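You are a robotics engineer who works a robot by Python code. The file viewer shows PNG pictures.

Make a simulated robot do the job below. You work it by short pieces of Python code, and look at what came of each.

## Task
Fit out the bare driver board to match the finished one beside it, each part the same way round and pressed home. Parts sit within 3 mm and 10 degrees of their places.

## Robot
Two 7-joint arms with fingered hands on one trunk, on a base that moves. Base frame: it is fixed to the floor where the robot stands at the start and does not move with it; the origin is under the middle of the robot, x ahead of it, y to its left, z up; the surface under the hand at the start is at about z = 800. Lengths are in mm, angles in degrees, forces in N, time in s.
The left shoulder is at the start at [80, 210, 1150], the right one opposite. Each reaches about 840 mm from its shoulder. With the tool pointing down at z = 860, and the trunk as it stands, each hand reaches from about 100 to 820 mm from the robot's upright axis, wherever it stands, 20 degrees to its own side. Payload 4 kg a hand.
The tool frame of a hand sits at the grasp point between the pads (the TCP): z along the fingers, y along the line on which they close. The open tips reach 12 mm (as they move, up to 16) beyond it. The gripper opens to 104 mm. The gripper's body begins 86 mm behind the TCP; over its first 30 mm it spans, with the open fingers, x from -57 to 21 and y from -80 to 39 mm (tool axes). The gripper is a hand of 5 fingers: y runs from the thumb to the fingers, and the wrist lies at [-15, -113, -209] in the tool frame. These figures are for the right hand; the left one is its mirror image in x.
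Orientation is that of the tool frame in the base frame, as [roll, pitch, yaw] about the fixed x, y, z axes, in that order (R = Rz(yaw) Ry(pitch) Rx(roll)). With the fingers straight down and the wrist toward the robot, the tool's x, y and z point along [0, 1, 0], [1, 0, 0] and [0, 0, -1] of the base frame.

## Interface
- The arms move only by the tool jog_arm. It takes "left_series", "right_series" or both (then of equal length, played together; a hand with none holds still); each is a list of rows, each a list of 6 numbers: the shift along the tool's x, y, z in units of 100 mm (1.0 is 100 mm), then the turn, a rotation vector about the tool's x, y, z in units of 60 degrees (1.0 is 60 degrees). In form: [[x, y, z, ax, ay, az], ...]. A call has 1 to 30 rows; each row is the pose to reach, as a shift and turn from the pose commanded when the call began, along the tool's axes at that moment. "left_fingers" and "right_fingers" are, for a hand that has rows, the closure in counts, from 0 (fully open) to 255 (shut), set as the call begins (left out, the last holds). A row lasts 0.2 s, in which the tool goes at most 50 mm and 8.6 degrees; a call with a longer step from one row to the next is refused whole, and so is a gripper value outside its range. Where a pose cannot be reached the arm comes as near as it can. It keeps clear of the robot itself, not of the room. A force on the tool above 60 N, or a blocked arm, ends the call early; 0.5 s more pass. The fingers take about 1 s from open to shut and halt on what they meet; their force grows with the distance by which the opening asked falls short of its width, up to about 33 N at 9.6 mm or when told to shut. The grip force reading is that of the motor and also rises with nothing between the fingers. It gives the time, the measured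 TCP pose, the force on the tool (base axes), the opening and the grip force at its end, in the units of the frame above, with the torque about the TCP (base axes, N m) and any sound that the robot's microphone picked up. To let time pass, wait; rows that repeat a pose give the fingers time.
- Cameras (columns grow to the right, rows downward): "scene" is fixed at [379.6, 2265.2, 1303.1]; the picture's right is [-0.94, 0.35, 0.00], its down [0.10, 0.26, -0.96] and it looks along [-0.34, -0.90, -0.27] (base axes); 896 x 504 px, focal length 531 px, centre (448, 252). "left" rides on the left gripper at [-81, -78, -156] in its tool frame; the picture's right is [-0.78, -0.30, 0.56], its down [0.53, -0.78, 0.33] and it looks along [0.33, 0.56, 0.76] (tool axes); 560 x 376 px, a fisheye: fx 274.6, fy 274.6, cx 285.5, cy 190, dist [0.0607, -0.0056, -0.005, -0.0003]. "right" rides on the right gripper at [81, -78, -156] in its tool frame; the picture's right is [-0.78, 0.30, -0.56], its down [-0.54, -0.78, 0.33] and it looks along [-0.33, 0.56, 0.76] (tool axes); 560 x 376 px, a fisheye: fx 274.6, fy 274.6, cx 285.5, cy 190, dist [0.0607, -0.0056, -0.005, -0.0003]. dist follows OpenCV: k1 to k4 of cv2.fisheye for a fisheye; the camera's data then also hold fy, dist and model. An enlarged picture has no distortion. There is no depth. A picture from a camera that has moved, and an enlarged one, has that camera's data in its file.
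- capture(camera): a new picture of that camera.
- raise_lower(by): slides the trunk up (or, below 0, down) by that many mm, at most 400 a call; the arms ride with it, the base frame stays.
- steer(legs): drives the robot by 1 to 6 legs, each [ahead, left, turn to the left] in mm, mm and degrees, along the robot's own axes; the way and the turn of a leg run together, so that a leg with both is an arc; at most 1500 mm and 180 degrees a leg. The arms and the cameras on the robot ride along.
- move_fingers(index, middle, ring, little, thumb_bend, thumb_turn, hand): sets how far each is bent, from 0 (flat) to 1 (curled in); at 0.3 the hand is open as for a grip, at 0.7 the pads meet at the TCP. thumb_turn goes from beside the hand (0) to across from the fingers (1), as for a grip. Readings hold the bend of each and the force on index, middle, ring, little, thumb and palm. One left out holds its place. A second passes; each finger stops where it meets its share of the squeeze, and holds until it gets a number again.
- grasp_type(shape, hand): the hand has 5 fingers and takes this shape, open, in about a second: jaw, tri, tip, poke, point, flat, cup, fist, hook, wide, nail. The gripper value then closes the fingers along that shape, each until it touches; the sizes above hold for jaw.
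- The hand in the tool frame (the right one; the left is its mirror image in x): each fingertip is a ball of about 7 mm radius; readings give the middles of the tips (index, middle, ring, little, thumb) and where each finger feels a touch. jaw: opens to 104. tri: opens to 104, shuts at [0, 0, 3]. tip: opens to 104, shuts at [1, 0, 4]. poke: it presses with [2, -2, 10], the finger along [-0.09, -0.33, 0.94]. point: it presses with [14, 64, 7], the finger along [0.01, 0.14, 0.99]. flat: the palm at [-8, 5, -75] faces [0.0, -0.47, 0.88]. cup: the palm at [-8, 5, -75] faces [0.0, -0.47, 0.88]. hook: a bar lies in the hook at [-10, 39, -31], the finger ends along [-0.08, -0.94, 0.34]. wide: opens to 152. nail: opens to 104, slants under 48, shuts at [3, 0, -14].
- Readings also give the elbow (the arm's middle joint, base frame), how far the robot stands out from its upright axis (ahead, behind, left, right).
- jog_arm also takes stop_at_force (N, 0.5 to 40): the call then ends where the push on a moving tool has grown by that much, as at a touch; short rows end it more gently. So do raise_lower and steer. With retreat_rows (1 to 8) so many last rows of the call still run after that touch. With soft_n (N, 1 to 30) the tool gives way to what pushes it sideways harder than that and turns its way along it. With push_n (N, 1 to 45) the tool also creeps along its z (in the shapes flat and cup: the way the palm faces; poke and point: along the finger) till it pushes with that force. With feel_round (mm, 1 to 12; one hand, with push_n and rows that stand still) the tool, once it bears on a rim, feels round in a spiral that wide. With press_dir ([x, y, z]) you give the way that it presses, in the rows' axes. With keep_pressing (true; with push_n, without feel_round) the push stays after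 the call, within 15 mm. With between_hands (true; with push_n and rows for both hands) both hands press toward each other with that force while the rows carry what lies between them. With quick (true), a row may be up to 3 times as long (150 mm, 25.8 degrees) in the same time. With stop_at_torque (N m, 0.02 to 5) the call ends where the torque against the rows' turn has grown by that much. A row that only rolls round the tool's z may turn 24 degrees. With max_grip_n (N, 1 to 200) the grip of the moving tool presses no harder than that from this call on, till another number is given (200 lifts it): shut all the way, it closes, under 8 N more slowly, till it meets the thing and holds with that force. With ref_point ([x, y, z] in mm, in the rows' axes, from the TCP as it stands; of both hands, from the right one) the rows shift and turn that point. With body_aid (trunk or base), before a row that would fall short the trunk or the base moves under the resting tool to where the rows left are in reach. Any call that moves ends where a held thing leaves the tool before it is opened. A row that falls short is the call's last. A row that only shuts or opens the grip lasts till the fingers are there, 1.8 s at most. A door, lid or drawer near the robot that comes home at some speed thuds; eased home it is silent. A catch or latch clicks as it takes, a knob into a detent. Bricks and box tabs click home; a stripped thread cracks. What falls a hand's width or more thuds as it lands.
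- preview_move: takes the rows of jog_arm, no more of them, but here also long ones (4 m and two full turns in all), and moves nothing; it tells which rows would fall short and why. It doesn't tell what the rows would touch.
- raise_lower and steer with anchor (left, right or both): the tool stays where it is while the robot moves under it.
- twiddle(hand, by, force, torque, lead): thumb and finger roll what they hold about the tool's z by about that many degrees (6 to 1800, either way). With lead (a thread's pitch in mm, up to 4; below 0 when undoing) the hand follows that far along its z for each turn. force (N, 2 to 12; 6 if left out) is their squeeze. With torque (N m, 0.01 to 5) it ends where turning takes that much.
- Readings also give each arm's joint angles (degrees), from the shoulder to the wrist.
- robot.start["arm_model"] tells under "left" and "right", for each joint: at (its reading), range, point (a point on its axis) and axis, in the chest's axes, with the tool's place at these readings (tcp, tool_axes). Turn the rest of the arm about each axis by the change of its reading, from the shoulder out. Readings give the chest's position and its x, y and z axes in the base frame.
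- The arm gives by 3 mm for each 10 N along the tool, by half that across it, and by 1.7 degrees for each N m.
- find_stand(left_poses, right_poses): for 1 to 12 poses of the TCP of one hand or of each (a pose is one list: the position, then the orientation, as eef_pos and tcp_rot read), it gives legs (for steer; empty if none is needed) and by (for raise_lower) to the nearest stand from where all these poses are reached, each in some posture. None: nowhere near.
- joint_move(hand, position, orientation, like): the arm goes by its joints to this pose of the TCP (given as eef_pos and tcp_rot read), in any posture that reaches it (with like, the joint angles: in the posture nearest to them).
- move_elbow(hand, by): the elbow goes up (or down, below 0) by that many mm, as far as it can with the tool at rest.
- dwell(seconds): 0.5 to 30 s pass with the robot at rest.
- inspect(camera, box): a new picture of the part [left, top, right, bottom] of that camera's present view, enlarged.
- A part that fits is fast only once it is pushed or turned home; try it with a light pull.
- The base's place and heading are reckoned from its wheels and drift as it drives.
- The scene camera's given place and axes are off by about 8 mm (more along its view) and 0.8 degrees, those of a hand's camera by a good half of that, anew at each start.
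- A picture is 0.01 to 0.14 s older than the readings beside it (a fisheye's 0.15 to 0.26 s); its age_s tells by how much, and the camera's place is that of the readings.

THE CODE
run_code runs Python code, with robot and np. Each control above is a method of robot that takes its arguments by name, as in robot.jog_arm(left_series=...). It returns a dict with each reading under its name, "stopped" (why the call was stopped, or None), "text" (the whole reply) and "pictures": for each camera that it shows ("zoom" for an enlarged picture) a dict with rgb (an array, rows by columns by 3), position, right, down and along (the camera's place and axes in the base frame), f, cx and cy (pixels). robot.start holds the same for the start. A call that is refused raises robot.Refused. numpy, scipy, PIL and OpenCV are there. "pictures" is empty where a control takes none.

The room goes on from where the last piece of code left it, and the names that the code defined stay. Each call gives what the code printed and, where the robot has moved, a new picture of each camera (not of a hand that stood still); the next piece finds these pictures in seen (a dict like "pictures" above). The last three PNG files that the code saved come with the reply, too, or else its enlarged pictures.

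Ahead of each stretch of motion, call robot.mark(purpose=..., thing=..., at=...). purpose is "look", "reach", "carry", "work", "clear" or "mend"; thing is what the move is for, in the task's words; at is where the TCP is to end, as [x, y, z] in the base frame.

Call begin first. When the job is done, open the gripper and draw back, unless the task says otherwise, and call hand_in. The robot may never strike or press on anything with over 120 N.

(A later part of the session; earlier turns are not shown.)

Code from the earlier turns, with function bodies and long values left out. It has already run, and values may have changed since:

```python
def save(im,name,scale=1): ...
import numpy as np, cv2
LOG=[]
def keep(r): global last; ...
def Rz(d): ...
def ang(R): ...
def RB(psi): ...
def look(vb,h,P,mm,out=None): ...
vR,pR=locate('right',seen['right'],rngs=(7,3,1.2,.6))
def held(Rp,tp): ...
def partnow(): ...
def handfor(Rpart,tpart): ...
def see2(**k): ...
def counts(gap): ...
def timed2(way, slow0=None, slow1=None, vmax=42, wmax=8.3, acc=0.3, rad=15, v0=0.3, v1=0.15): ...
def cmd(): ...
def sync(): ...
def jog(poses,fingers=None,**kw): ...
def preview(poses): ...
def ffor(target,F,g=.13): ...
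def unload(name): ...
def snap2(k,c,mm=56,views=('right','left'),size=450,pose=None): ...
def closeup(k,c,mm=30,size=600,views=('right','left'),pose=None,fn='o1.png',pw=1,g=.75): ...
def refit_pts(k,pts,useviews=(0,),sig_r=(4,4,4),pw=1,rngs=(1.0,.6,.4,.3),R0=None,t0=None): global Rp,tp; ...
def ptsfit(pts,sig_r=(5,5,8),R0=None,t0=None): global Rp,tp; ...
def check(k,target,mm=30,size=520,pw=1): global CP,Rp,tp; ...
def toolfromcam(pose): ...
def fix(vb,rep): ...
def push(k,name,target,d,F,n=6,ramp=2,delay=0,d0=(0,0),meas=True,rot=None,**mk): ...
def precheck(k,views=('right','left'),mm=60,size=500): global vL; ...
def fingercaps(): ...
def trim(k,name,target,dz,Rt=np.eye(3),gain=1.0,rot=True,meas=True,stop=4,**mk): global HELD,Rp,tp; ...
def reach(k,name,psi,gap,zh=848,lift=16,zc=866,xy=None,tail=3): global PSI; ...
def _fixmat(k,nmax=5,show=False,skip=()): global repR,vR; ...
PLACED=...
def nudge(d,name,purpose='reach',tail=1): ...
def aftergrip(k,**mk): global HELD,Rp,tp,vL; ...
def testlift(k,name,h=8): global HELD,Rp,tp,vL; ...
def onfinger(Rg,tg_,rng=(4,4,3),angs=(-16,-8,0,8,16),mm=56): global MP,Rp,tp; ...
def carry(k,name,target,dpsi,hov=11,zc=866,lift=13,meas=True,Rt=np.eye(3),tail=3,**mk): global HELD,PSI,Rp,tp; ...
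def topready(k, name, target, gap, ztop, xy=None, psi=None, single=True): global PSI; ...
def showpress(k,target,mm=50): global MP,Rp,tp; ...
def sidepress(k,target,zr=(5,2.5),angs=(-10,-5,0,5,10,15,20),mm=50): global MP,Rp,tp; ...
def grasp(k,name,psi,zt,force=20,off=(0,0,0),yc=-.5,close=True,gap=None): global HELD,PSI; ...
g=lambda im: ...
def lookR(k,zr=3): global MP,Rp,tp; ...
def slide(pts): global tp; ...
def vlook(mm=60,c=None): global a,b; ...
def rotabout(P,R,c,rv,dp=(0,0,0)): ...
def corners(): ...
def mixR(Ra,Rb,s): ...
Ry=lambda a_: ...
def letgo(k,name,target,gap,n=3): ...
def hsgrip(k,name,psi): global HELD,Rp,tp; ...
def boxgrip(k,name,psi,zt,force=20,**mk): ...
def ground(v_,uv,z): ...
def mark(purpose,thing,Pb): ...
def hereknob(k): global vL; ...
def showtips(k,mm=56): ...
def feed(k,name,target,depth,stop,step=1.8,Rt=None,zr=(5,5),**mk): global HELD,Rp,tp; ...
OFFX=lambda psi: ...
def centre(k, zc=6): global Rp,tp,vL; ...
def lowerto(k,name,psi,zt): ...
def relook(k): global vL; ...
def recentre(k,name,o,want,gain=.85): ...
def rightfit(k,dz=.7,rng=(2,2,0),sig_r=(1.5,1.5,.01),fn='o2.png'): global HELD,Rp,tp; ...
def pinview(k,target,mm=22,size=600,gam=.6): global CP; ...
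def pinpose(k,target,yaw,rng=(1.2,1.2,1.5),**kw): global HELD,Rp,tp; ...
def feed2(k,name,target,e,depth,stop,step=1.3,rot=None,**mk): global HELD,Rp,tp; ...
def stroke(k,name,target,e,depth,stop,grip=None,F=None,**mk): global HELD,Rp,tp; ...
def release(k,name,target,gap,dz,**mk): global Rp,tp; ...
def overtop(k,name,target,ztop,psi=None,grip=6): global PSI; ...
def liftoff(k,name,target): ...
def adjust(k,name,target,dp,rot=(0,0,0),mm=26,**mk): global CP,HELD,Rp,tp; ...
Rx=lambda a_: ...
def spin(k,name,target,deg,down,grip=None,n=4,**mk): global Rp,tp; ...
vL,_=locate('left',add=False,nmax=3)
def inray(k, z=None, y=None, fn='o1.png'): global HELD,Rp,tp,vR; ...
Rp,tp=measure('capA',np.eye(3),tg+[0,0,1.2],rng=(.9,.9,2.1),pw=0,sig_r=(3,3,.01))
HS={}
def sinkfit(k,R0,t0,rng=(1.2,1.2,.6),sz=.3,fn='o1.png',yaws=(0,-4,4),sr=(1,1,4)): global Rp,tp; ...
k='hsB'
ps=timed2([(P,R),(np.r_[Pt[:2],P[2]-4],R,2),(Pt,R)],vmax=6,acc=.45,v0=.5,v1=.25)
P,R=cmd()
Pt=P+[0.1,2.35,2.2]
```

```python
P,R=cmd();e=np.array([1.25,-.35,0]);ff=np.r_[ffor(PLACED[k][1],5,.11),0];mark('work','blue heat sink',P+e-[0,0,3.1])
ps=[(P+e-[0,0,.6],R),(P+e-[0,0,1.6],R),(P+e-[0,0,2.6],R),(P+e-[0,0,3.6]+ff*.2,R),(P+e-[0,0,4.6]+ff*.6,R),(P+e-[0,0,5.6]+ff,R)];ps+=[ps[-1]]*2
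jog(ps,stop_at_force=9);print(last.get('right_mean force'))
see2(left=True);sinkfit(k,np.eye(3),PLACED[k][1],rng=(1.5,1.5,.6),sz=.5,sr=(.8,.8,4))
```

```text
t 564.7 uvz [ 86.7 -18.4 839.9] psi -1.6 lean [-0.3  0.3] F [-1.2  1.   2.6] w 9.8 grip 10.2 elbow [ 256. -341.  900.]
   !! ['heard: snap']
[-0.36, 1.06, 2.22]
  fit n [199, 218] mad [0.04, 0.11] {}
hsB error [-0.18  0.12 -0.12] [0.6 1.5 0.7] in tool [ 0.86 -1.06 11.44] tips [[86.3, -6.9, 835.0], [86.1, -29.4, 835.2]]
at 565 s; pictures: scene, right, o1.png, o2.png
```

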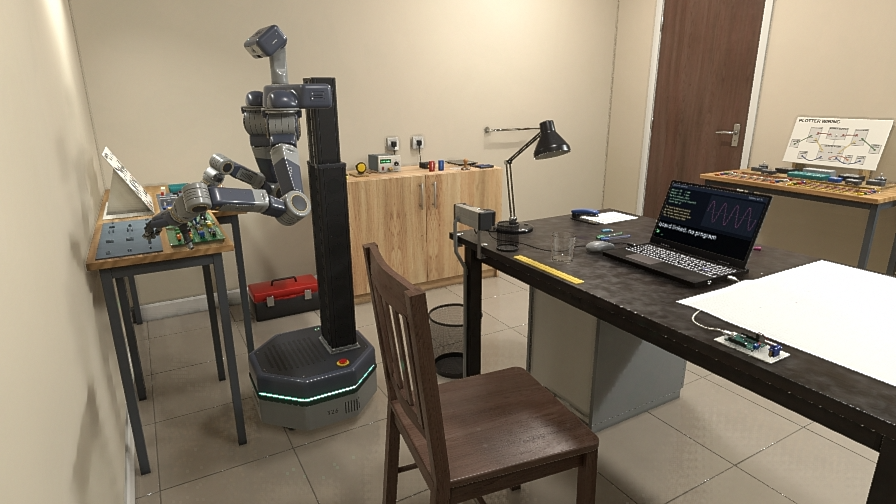

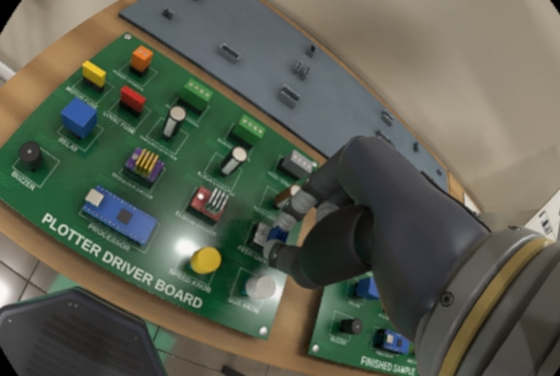

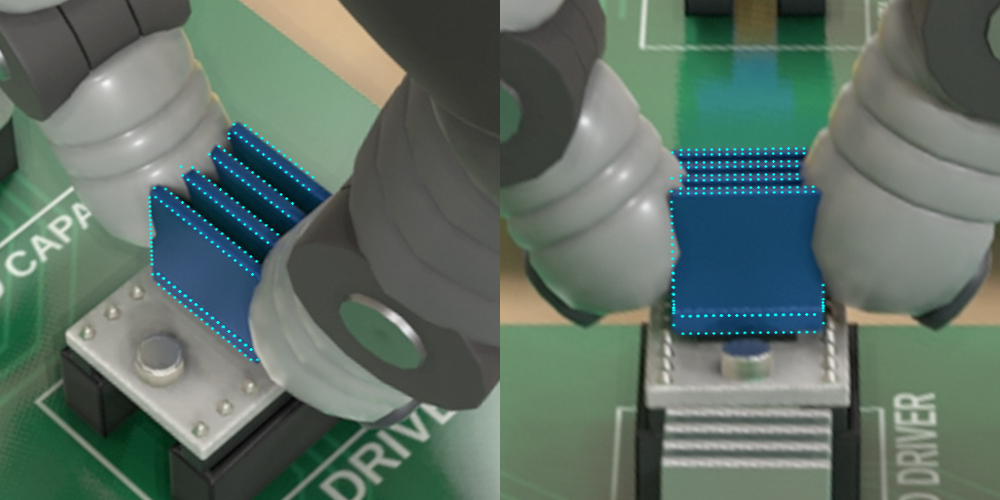

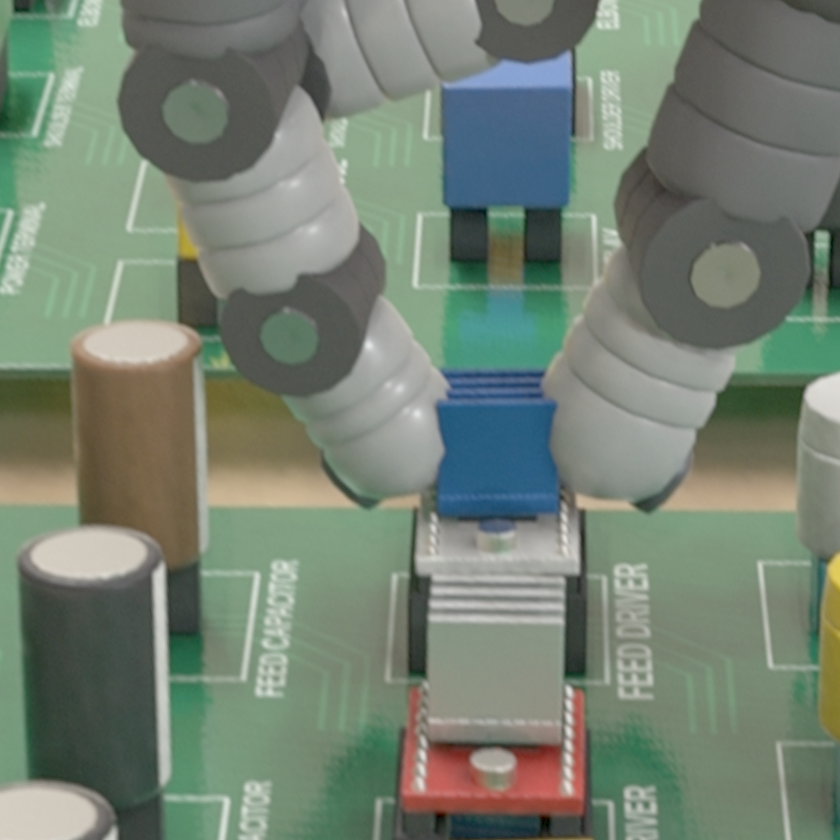

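```python
sync();P,R=cmd();mark('clear','blue heat sink',P+[0,0,18])
jog([(P,R)]*2,counts(14.5));print(last['right_finger forces'],last['right_fingertips'][0],last['right_fingertips'][4])
see2(left=True);sync();sinkfit(k,np.eye(3),PLACED[k][1],rng=(1.5,1.5,.6),sz=.5,sr=(.8,.8,4))
```

```text
t 566.0 uvz [ 86.1 -15.9 836.6] psi -1.5 lean [-0.3 -0. ] F [ 0.1  0.2 -0.6] w 15.2 grip 0.1 elbow [ 256. -341.  900.]
[0.3, 0.1, 0.0, 0.0, 0.1, 0.1] [1.4, 10.9, 2.7] [0.4, -13.7, 3.0]
  fit n [262, 252] mad [0.03, 0.11] {}
hsB error [-0.24  0.15 -0.12] [0.5 1.1 0.3] in tool [ 1.72 -0.75 10.46] tips [[86.4, -6.6, 835.1], [86.7, -31.2, 834.7]]
at 566 s; pictures: scene, right, o1.png, o2.png
```

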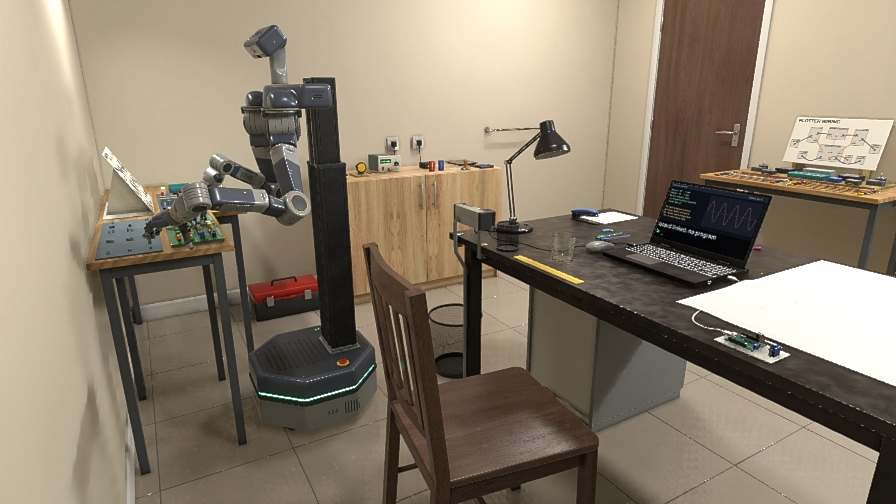

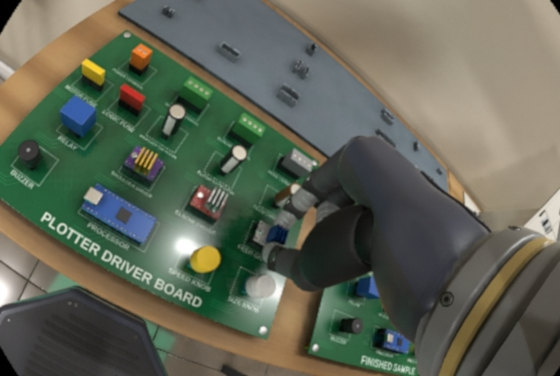

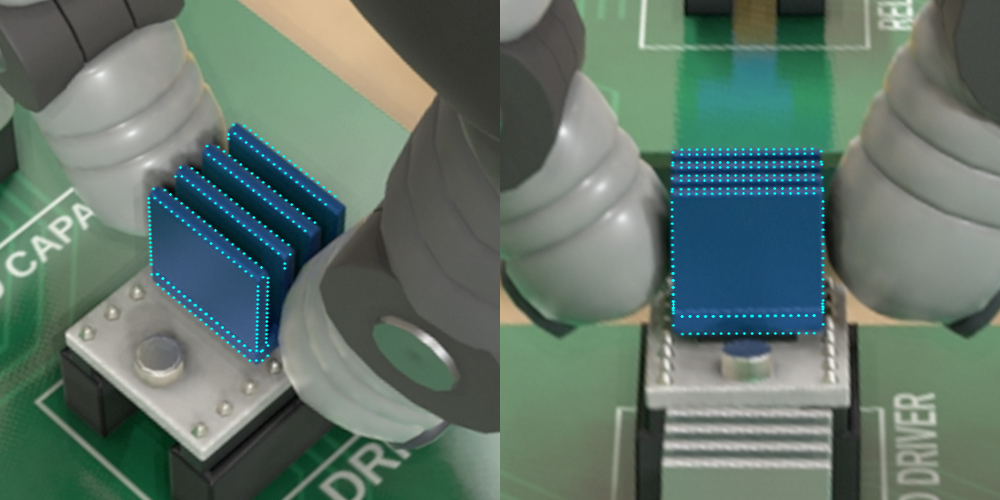

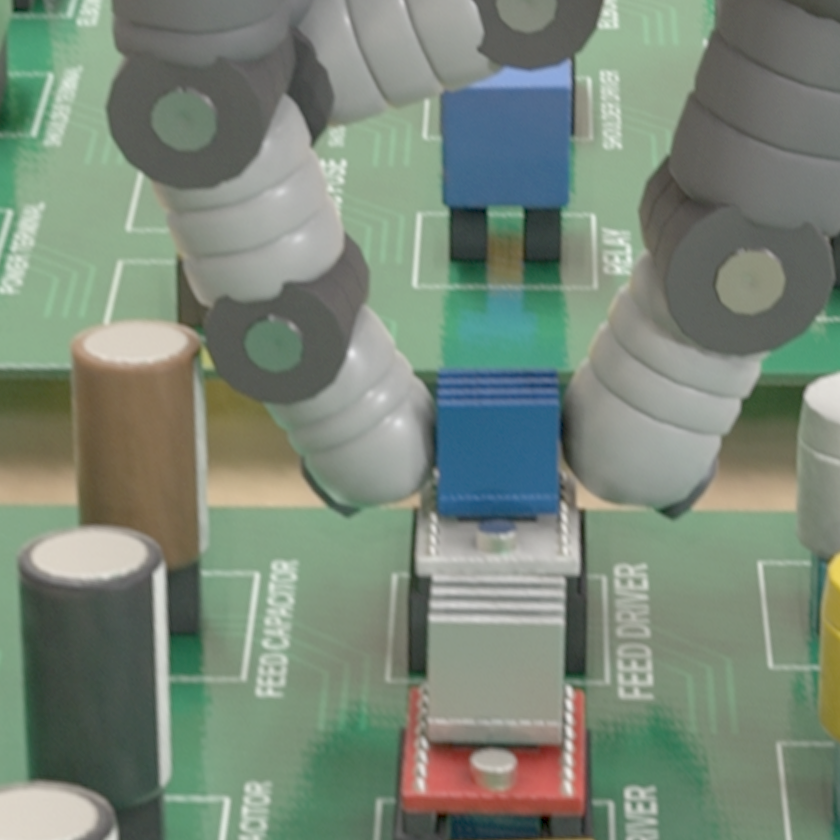

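```python
P,R=cmd();jog([(P+[0,0.1,z],R) for z in (2,6,12)])
print([l for l in last['text'].split('\n') if 'heard' in l])
k='hsG';P,R=cmd();Rg=RB(1);Ph=np.r_[HS[k][1][:2],855]-Rg@[.7,-.8,0]
ps=timed2([(P,R),(P+[0,0,12],R,8),(Ph+[0,0,8],Rg,8),(Ph,Rg)],vmax=30,v0=.6,slow1=(4,3));ps+=[ps[-1]]*3
if preview(ps):
    mark('reach','gold heat sink',Ph);jog(ps,counts(18.5));PSI=1
    see2(left=True);sync();sinkfit('hsB',np.eye(3),PLACED['hsB'][1],sr=(.8,.8,4));sinkfit(k,*HS[k],sr=(.8,.8,4))
```

```text
t 567.1 uvz [ 89.  -18.  849.2] psi -1.6 lean [-0.2  0.1] F [-0.2 -0.2 -0.5] w 14.9 grip 5.0 elbow [ 252. -337.  892.]
   !! ['heard: pop']
['heard: pop']
t 569.4 uvz [-17.1 -21.9 854. ] psi 0.9 lean [ 0.2 -0.1] F [-0.1 -0.9 -0.4] w 15.7 grip 0.1 elbow [ 180. -305.  892.]
  fit n [155] mad [0.1] {}
hsB error [-1.21  0.07 -0.08] [-0.5 -1.8  0.1] in tool [-102.8     1.66   26.32] tips [[-18.5, -8.7, 850.7], [-18.2, -34.5, 850.9]]
  fit n [197, 301] mad [0.07, 0.07] {}
hsG error [-0.09 -2.83 -0.06] [ 5.6 -0.9  0.2] in tool [ 0.11  0.5  26.11] tips [[-18.5, -8.7, 850.7], [-18.2, -34.5, 850.9]]
at 569 s; pictures: scene, right, o1.png, o2.png
```

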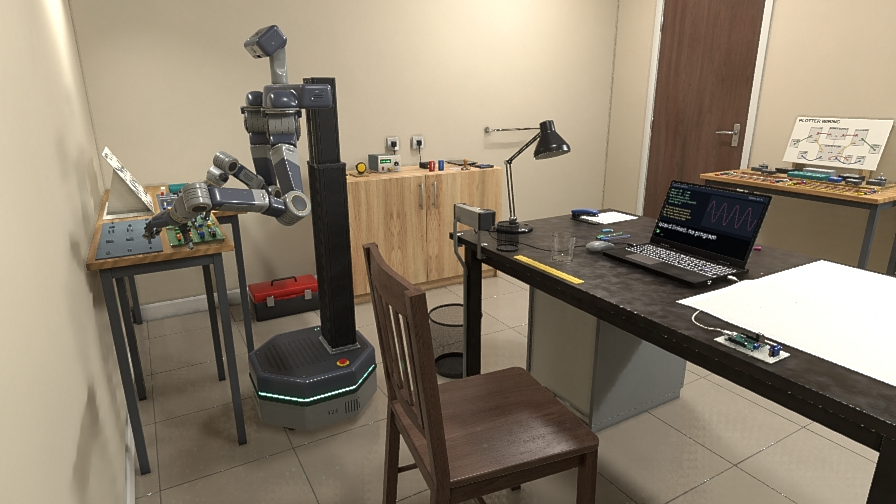

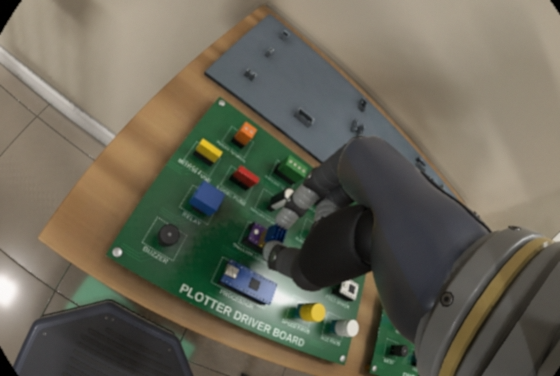

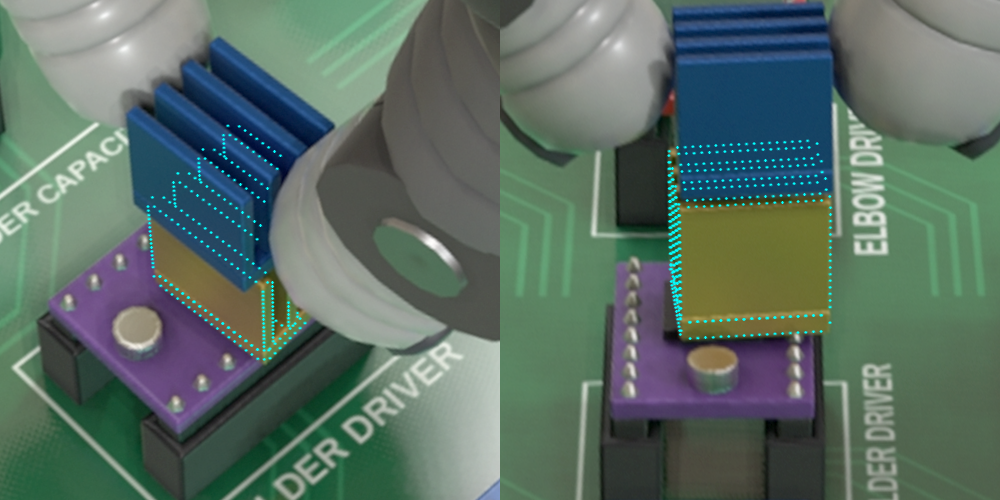

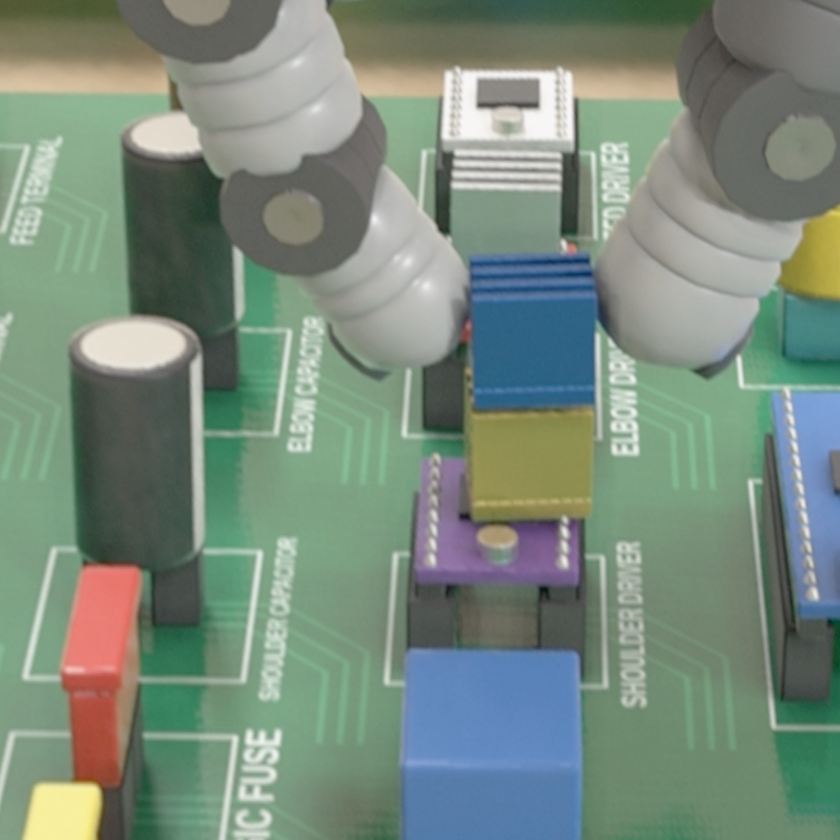

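```python
for r_ in LOG[-4:]:
    print([l for l in r_['text'].split('\n') if l.startswith(('time','right_grip','right_bend','right_finger','right_touch','right_force','right_mean','heard')) or not l.startswith(('left','right','trunk','robot','stands','chest'))])
print(counts(18.5),counts(14.5),counts(17.5))
see2(left=True);sync();sinkfit('hsB',np.eye(3),np.array([-18.5,-21.5,840]),rng=(2.4,1.5,2.4),sz=2,sr=(2,2,4))
save(np.hstack([g(look(v_,h,np.array([-18.5,-21.5,843]),30,700)['rgb']) for v_,h in((vR,'right'),(vL,'left'))]),'o2.png')
```

```text
['time: 564.7', 'right_force: [0.8, 1.4, 2.6]', 'right_mean force: [-0.36, 1.06, 2.22]', 'right_gripper_width: 9.8', 'right_gripper_force: 10.2', 'right_bend: [0.68, 1.0, 1.0, 1.0, 0.66, 1.0]', 'right_finger forces: [9.0, 0.0, 0.1, 0.0, 9.0, 0.1]', 'right_fingertips: [[0.7, 10.3, 3.8], [-8.4, -2.4, -58.9], [-25.3, -3.8, -66.0], [-37.1, -5.0, -69.8], [0.3, -12.2, 3.5]]', 'right_touch: [[0.6, 4.5, 2.2], -, -, -, [0.5, -7.7, 3.3]]', 'heard: snap']
['time: 566.0', 'right_force: [0.2, -0.1, -0.6]', 'right_mean force: [0.18, 0.73, 1.16]', 'right_gripper_width: 15.2', 'right_gripper_force: 0.1', 'right_bend: [0.66, 1.0, 1.0, 1.0, 0.65, 1.0]', 'right_finger forces: [0.3, 0.1, 0.0, 0.0, 0.1, 0.1]', 'right_fingertips: [[1.4, 10.9, 2.7], [-8.4, -2.4, -58.9], [-25.3, -3.8, -66.0], [-37.1, -5.0, -69.8], [0.4, -13.7, 3.0]]']
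['time: 567.1', 'right_force: [-0.2, 0.2, -0.5]', 'right_gripper_width: 14.9', 'right_gripper_force: 5.0', 'right_bend: [0.67, 0.98, 1.0, 1.0, 0.65, 1.0]', 'right_finger forces: [4.3, 0.1, 0.0, 0.0, 4.4, 0.0]', 'right_fingertips: [[1.4, 10.9, 2.7], [-8.7, -3.0, -54.9], [-24.6, -6.0, -62.9], [-35.9, -6.8, -68.7], [0.3, -10.9, 1.7]]', 'right_touch: [[0.7, 7.3, 3.1], -, -, -, [-0.3, -5.4, 1.0]]', 'heard: pop']
['time: 569.4', 'right_force: [-0.9, -0.1, -0.4]', 'right_mean force: [-0.23, 0.02, 0.2]', 'right_gripper_width: 15.7', 'right_gripper_force: 0.1', 'right_bend: [0.65, 0.98, 1.0, 1.0, 0.65, 1.0]', 'right_finger forces: [0.1, 0.0, 0.1, 0.0, 0.1, 0.0]', 'right_fingertips: [[0.3, 12.9, 2.7], [-8.1, -3.1, -55.3], [-24.6, -6.0, -62.9], [-36.7, -6.8, -67.9], [0.4, -12.9, 2.6]]']
211 221 213
  fit n [263, 353] mad [0.05, 0.1] {}
hsB error [-106.07   -3.19   13.31] [ 2.7 -0.1  1.1] in tool [ 2.07  0.16 12.73] tips [[-18.5, -8.7, 850.7], [-18.2, -34.5, 850.9]]
at 569 s; pictures: o1.png, o2.png
```

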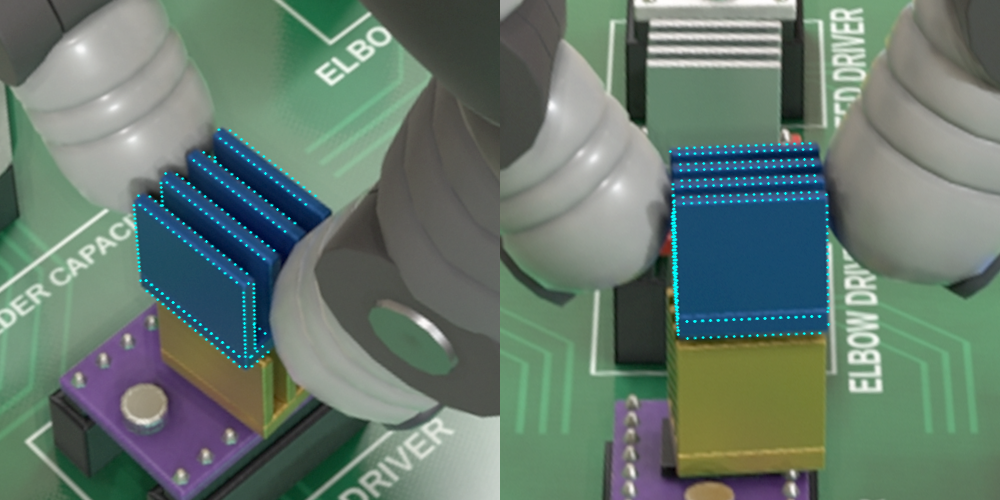

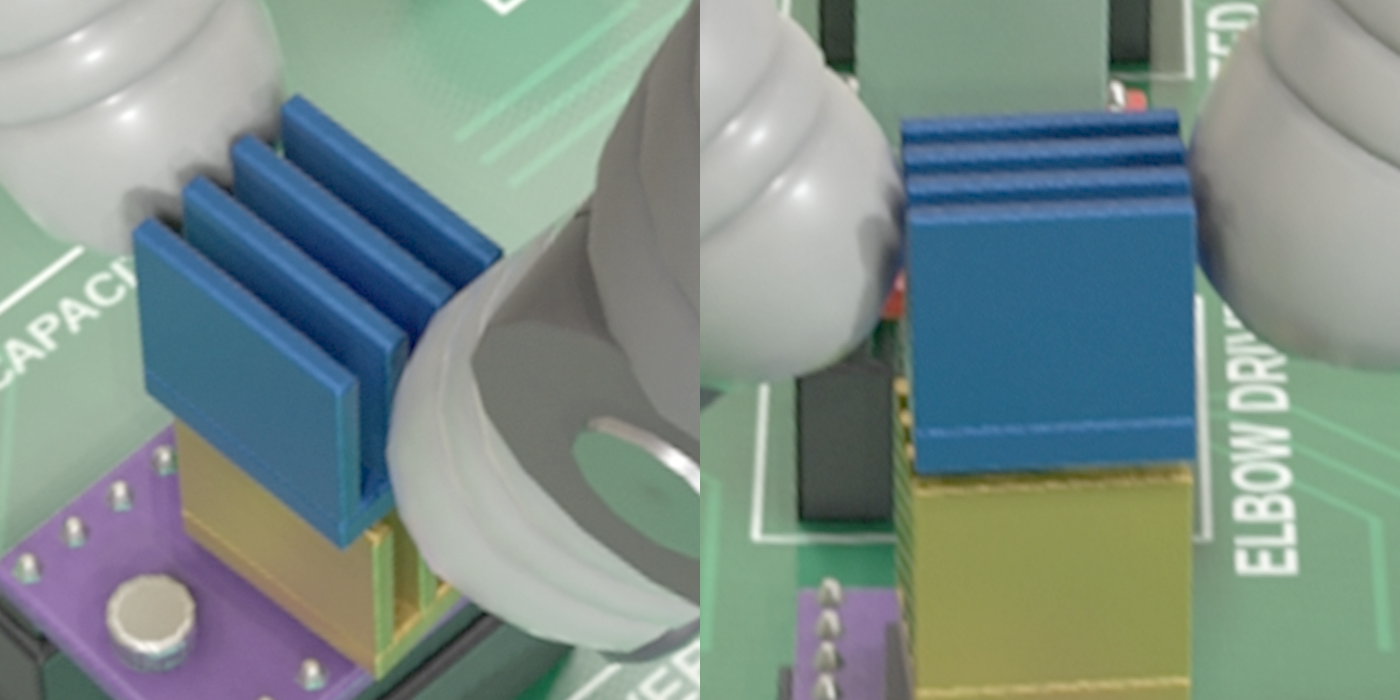

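```python
k='hsB';mark('reach','blue heat sink',cmd()[0]);jog([cmd()],255,max_grip_n=9);print(last['right_finger forces'],last.get('right_touch'),last['right_fingertips'][0],last['right_fingertips'][4])
see2(left=True);sync();sinkfit('hsB',Rp,tp,rng=(1.5,1.5,1.8),sz=2,sr=(2,2,4))
```

```text
t 570.1 uvz [-17.9 -21.7 853.5] psi 1.0 lean [ 0.1 -0.1] F [-0.4 -0.1 -0.3] w 7.3 grip 8.9 elbow [ 180. -305.  892.]
[3.8, 0.0, 0.0, 0.0, 3.7, 0.0] [[-0.1, 7.8, 4.0], None, None, None, [-0.3, -5.3, 3.1]] [0.6, 11.7, 4.2] [0.3, -11.1, 3.1]
  fit n [214, 257] mad [0.07, 0.08] {}
hsB error [-106.19   -3.65   12.06] [0.6 1.6 3.8] in tool [ 2.43 -0.32 14.08] tips [[-18.6, -9.9, 849.3], [-17.9, -32.7, 850.5]]
at 570 s; pictures: scene, right, o1.png, o2.png
```

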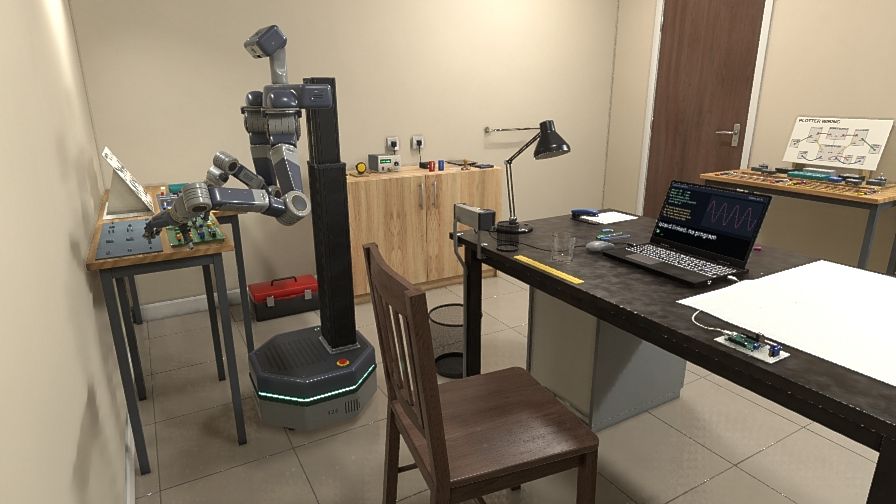

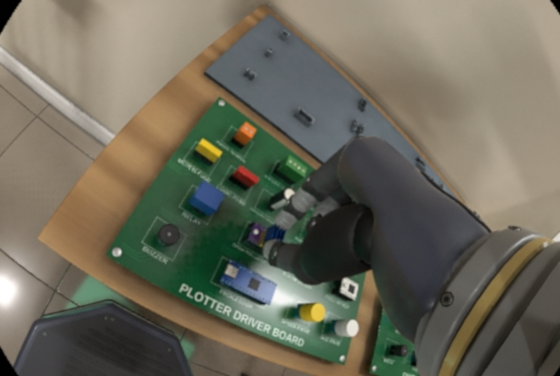

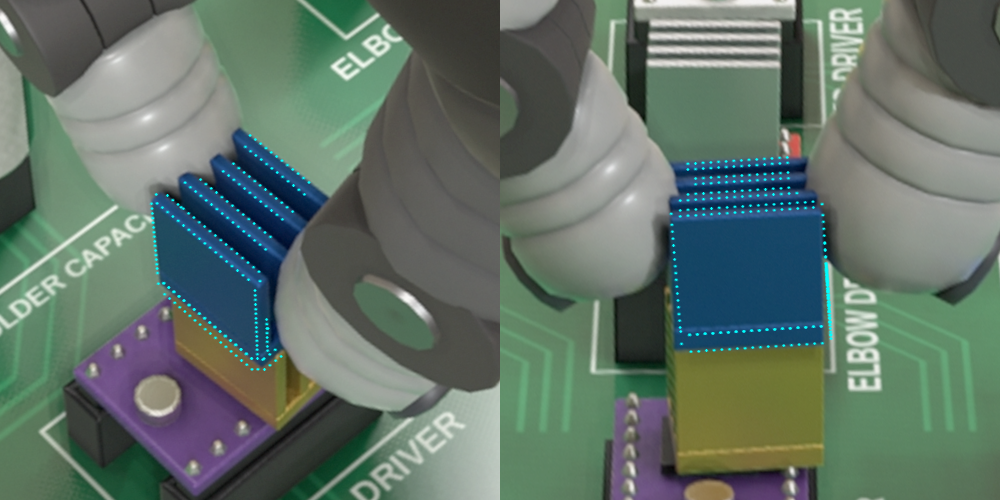

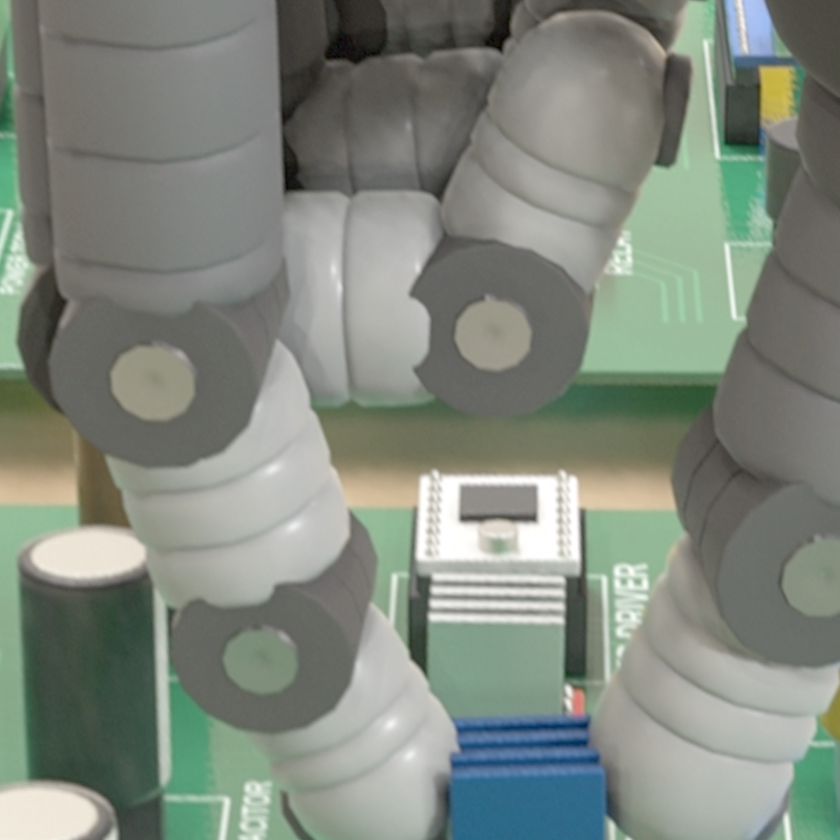

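```python
P,R=cmd();mark('carry','blue heat sink',P+[0,0,4]);jog([(P+[0,0,z],R) for z in (1.5,3.3,4,4,4)]);print(last['right_finger forces'],last.get('right_touch'),last['right_fingertips'][0],last['right_fingertips'][4])
see2(left=True);sync();sinkfit('hsB',Rp,tp+[0,0,3.5],rng=(1.5,1.5,3),sz=2,sr=(2,2,4),yaws=[(0,0,0),(0,0,-4),(0,0,4),(4,0,0),(-4,0,0)])
save(np.hstack([g(look(v_,h,tp+[0,0,3],36,600)['rgb']) for v_,h in((vR,'right'),(vL,'left'))]),'o2.png')
```

```text
t 571.3 uvz [-16.2 -21.5 859.2] psi 1.0 lean [ 0.1 -0.1] F [-0.1  0.3  0.4] w 9.8 grip 9.1 elbow [ 178. -303.  894.]
[8.0, 0.0, 0.0, 0.1, 8.2, 0.0] [[0.8, 7.1, 4.3], None, None, None, [-0.2, -5.2, 3.4]] [0.6, 11.7, 4.2] [-0.2, -9.8, 1.7]
  fit n [189, 235] mad [0.07, 0.06] {}
hsB error [-105.47   -2.68   17.3 ] [2.4 3.8 3.1] in tool [ 2.79  0.09 13.36] tips [[-17.5, -9.4, 853.8], [-16.3, -30.8, 856.4]]
at 571 s; pictures: scene, right, o1.png, o2.png
```

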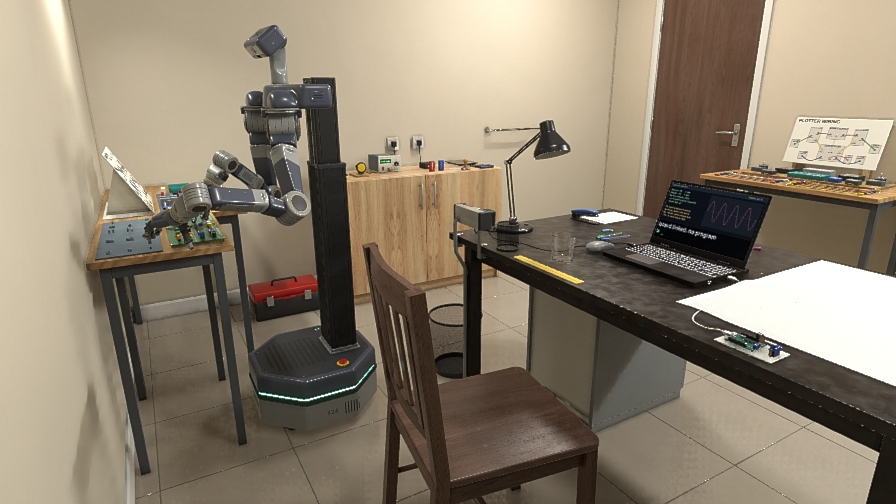

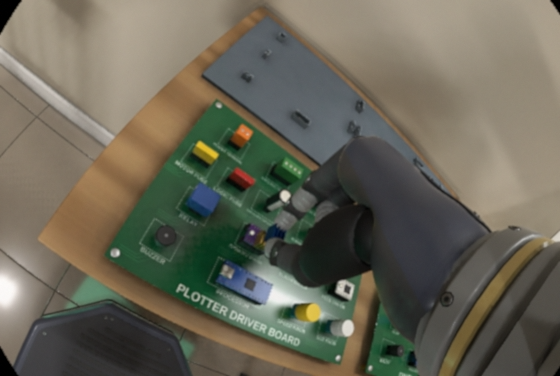

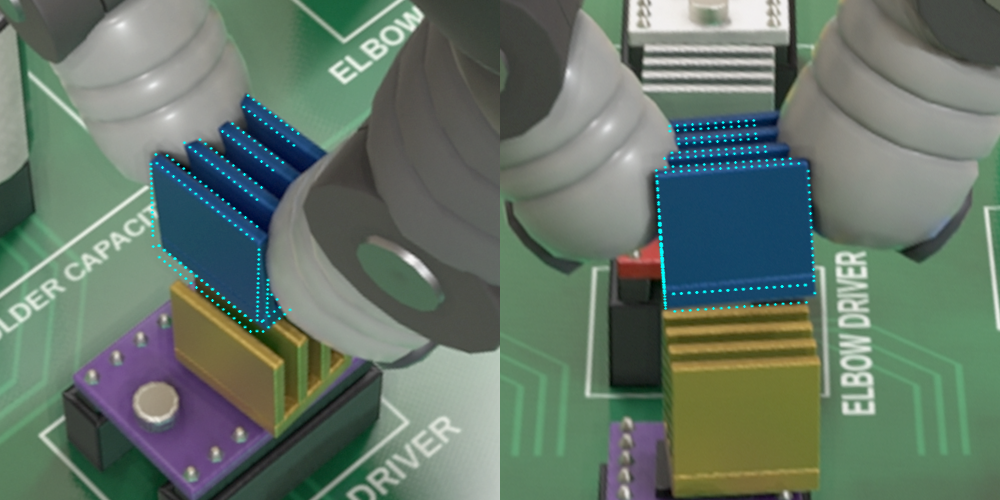

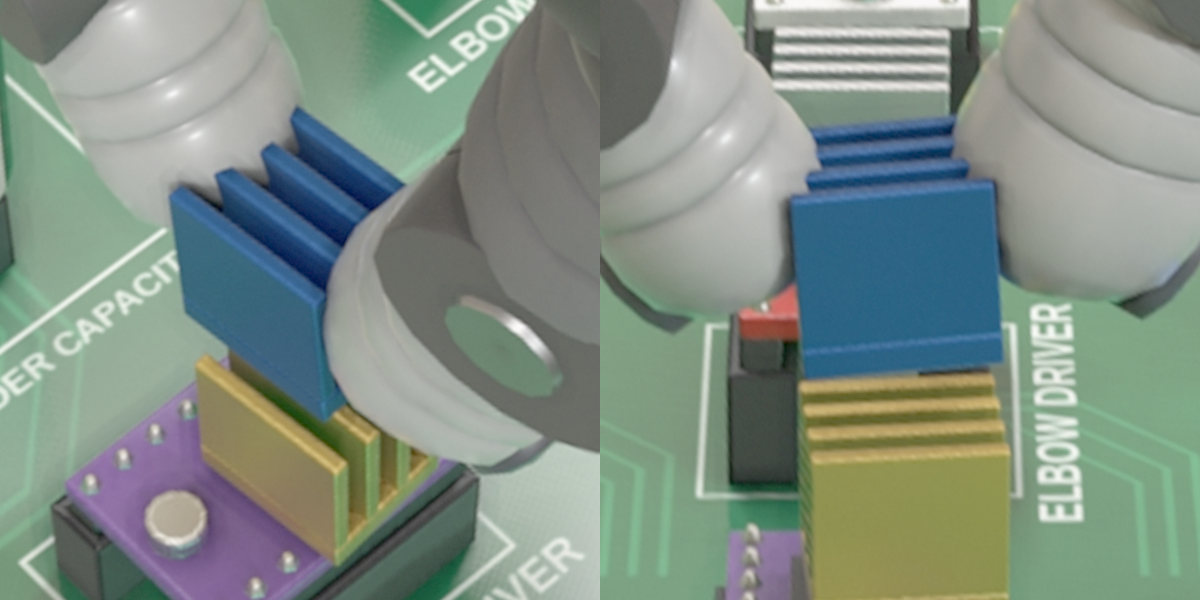

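```python
Rp=Rz(2.0)@Rx(-3.0);tp=tp+[.65,0,0];print(ang(Rp));HELD=held(Rp,tp);tg=PLACED['hsB'][1]
Pe,Re=handfor(np.eye(3),tg+[0,-.3,5]);P,R=cmd()
ps=timed2([(P,R),(P+[0,0,5],R,5),(np.r_[Pe[:2],P[2]+5],Re,8),(Pe,Re)],vmax=24,slow1=(5,3));ps+=[ps[-1]]*3
if preview(ps):
    mark('carry','blue heat sink',Pe);jog(ps)
    see2(left=True);sync();sinkfit('hsB',*partnow(),rng=(1.5,1.5,1.8),sz=2,sr=(1.2,1.2,4))
```

```text
[ 2.         -0.10465072  2.99817081]
t 574.0 uvz [ 86.8 -18.8 845.1] psi -1.1 lean [-0.2  2.8] F [-0.6  0.3 -0.2] w 9.8 grip 9.5 elbow [ 271. -343.  899.]
  fit n [203, 278] mad [0.06, 0.07] {}
hsB error [-0.2   0.28  4.71] [ 1.6 -0.4  0.5] in tool [ 1.95  0.16 13.11] tips [[87.4, -7.0, 841.6], [87.8, -28.6, 843.0]]
at 574 s; pictures: scene, right, o1.png, o2.png
```

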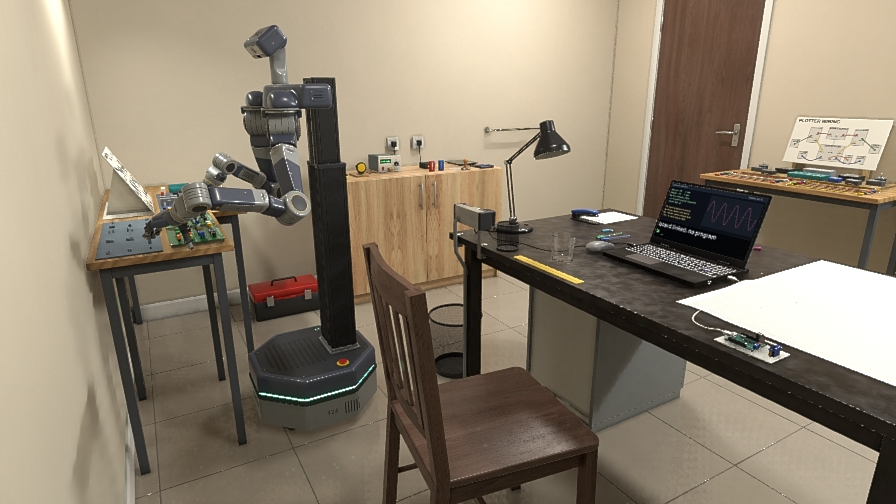

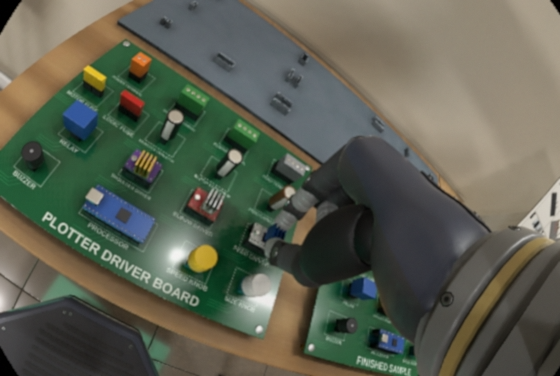

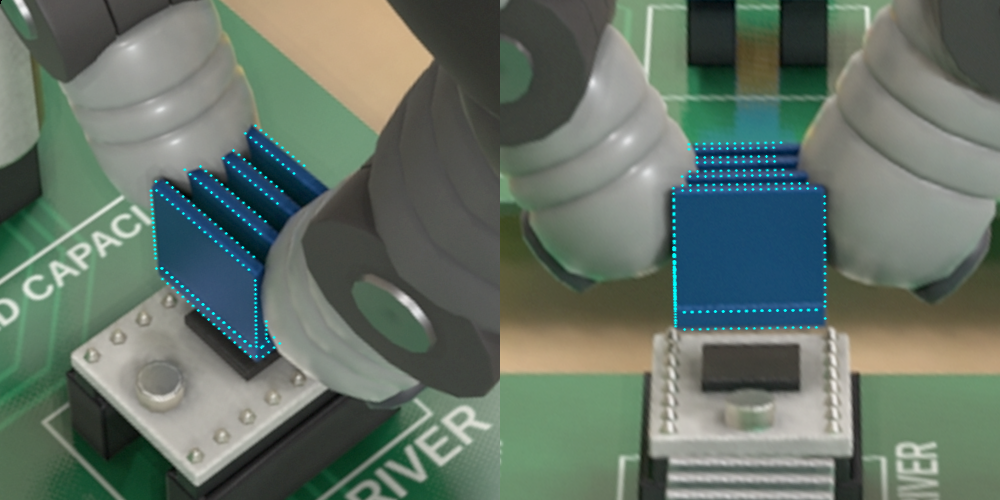

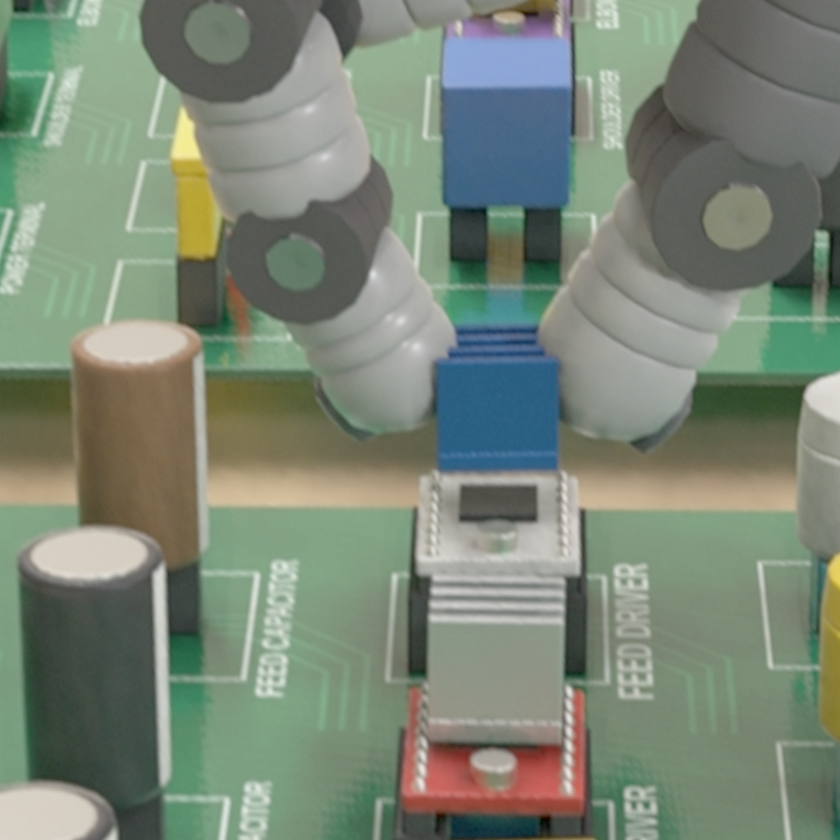

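```python
def sinkpress(k,name,e,dz,extra=2.6):
    P,R=cmd();e=np.r_[e,0];ff=np.r_[ffor(PLACED[k][1],4,.11),0];mark('work',name,P+e-[0,0,dz]);D=dz+extra;n=int(np.ceil(D/1.1))
    ps=[(P+e-[0,0,D*(i+1)/n]+ff*np.clip((D*(i+1)/n-dz)/extra,0,1),R) for i in range(n)];ps+=[ps[-1]]*2
    jog(ps,stop_at_force=9);print(last.get('right_mean force'))
    see2(left=True);sinkfit(k,np.eye(3),PLACED[k][1],rng=(1.5,1.5,.6),sz=.5,sr=(.8,.8,4))
sinkpress('hsB','blue heat sink',(.1,-.6),4.7,2.9)
```

```text
t 576.0 uvz [ 89.8 -20.1 839.5] psi -1.2 lean [0.  2.8] F [-1.3  1.9  2.6] w 9.8 grip 9.0 elbow [ 275. -347.  902.]
   !! ['heard: snap']
[1.22, 0.56, 2.75]
  fit n [212, 228] mad [0.04, 0.11] {}
hsB error [-0.24  0.06 -0.08] [1.3 1.2 0.4] in tool [ 2.25  0.39 12.64] tips [[87.7, -7.5, 836.3], [88.0, -29.1, 837.7]]
at 576 s; pictures: scene, right, o1.png, o2.png
```

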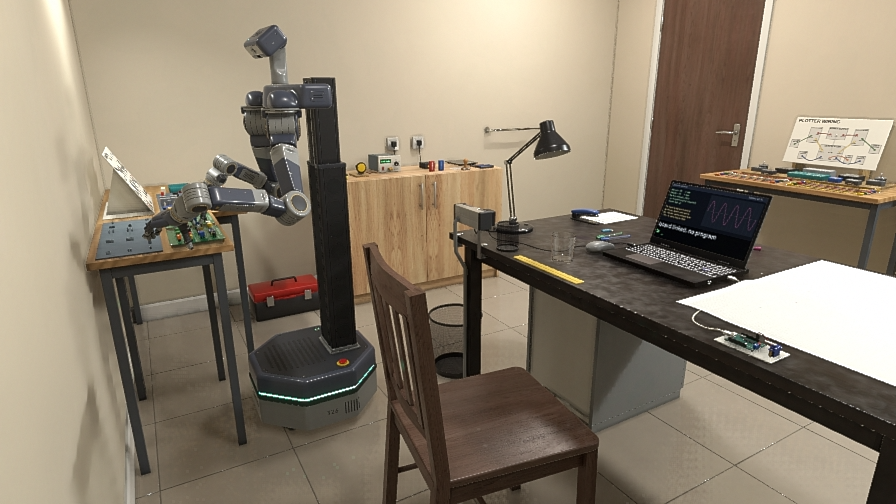

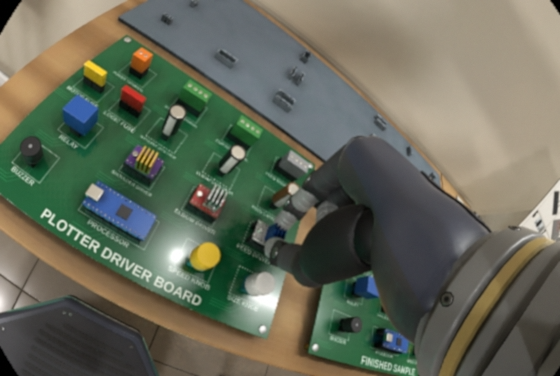

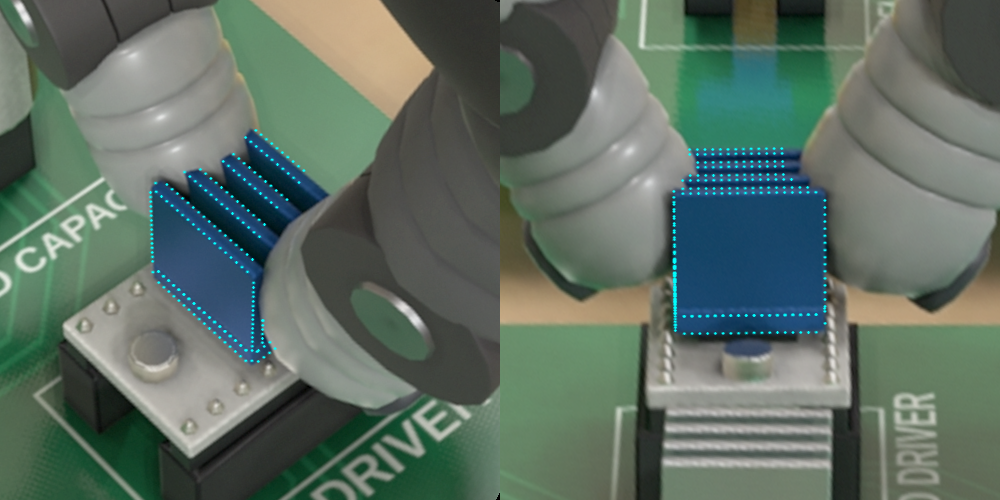

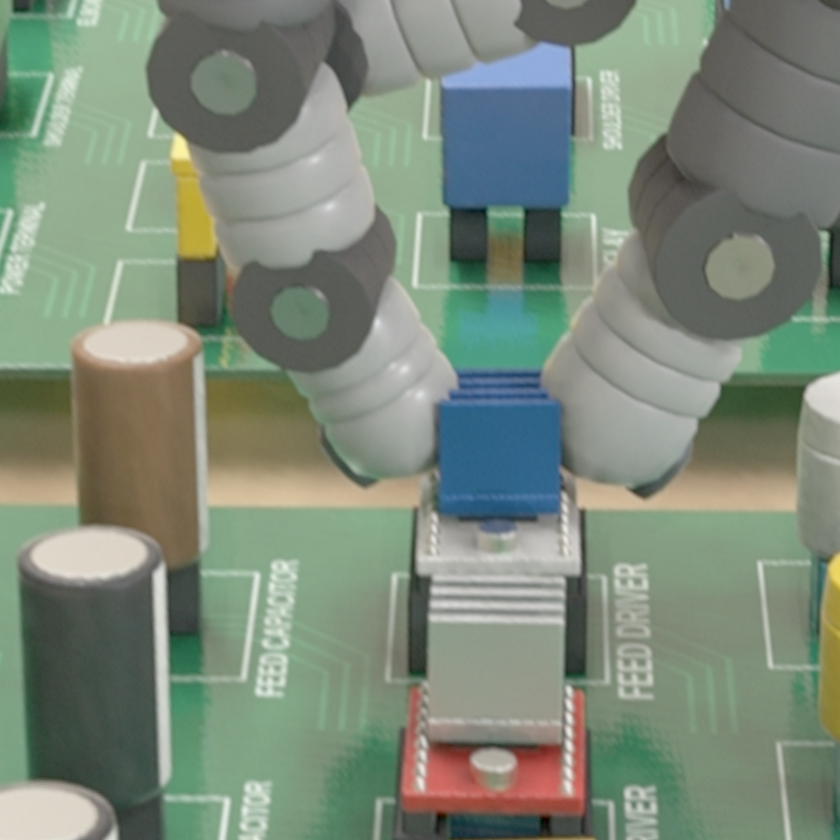

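```python
sync();P,R=cmd();mark('clear','blue heat sink',P+[0,0,18])
jog([(P,R)]*3,counts(19.5));print(last['right_finger forces'],last['right_fingertips'][0],last['right_fingertips'][4])
see2(left=True);sync();sinkfit(k,np.eye(3),PLACED[k][1],rng=(1.5,1.5,.6),sz=.5,sr=(.8,.8,4))
```

```text
t 577.7 uvz [ 88.6 -19.4 837.5] psi -1.3 lean [-0.2  2.9] F [-0.4 -0.2 -0.2] w 18.3 grip 0.0 elbow [ 274. -347.  902.]
[0.0, 0.1, 0.0, 0.0, 0.0, 0.0] [0.6, 16.4, 3.7] [-0.2, -17.4, 3.5]
  fit n [411, 387] mad [0.07, 0.07] {}
hsB error [-0.28  0.12 -0.09] [1.4 1.  0.3] in tool [ 3.53  0.77 11.3 ] tips [[89.0, -3.1, 835.6], [89.1, -36.8, 834.2]]
at 578 s; pictures: scene, right, o1.png, o2.png
```

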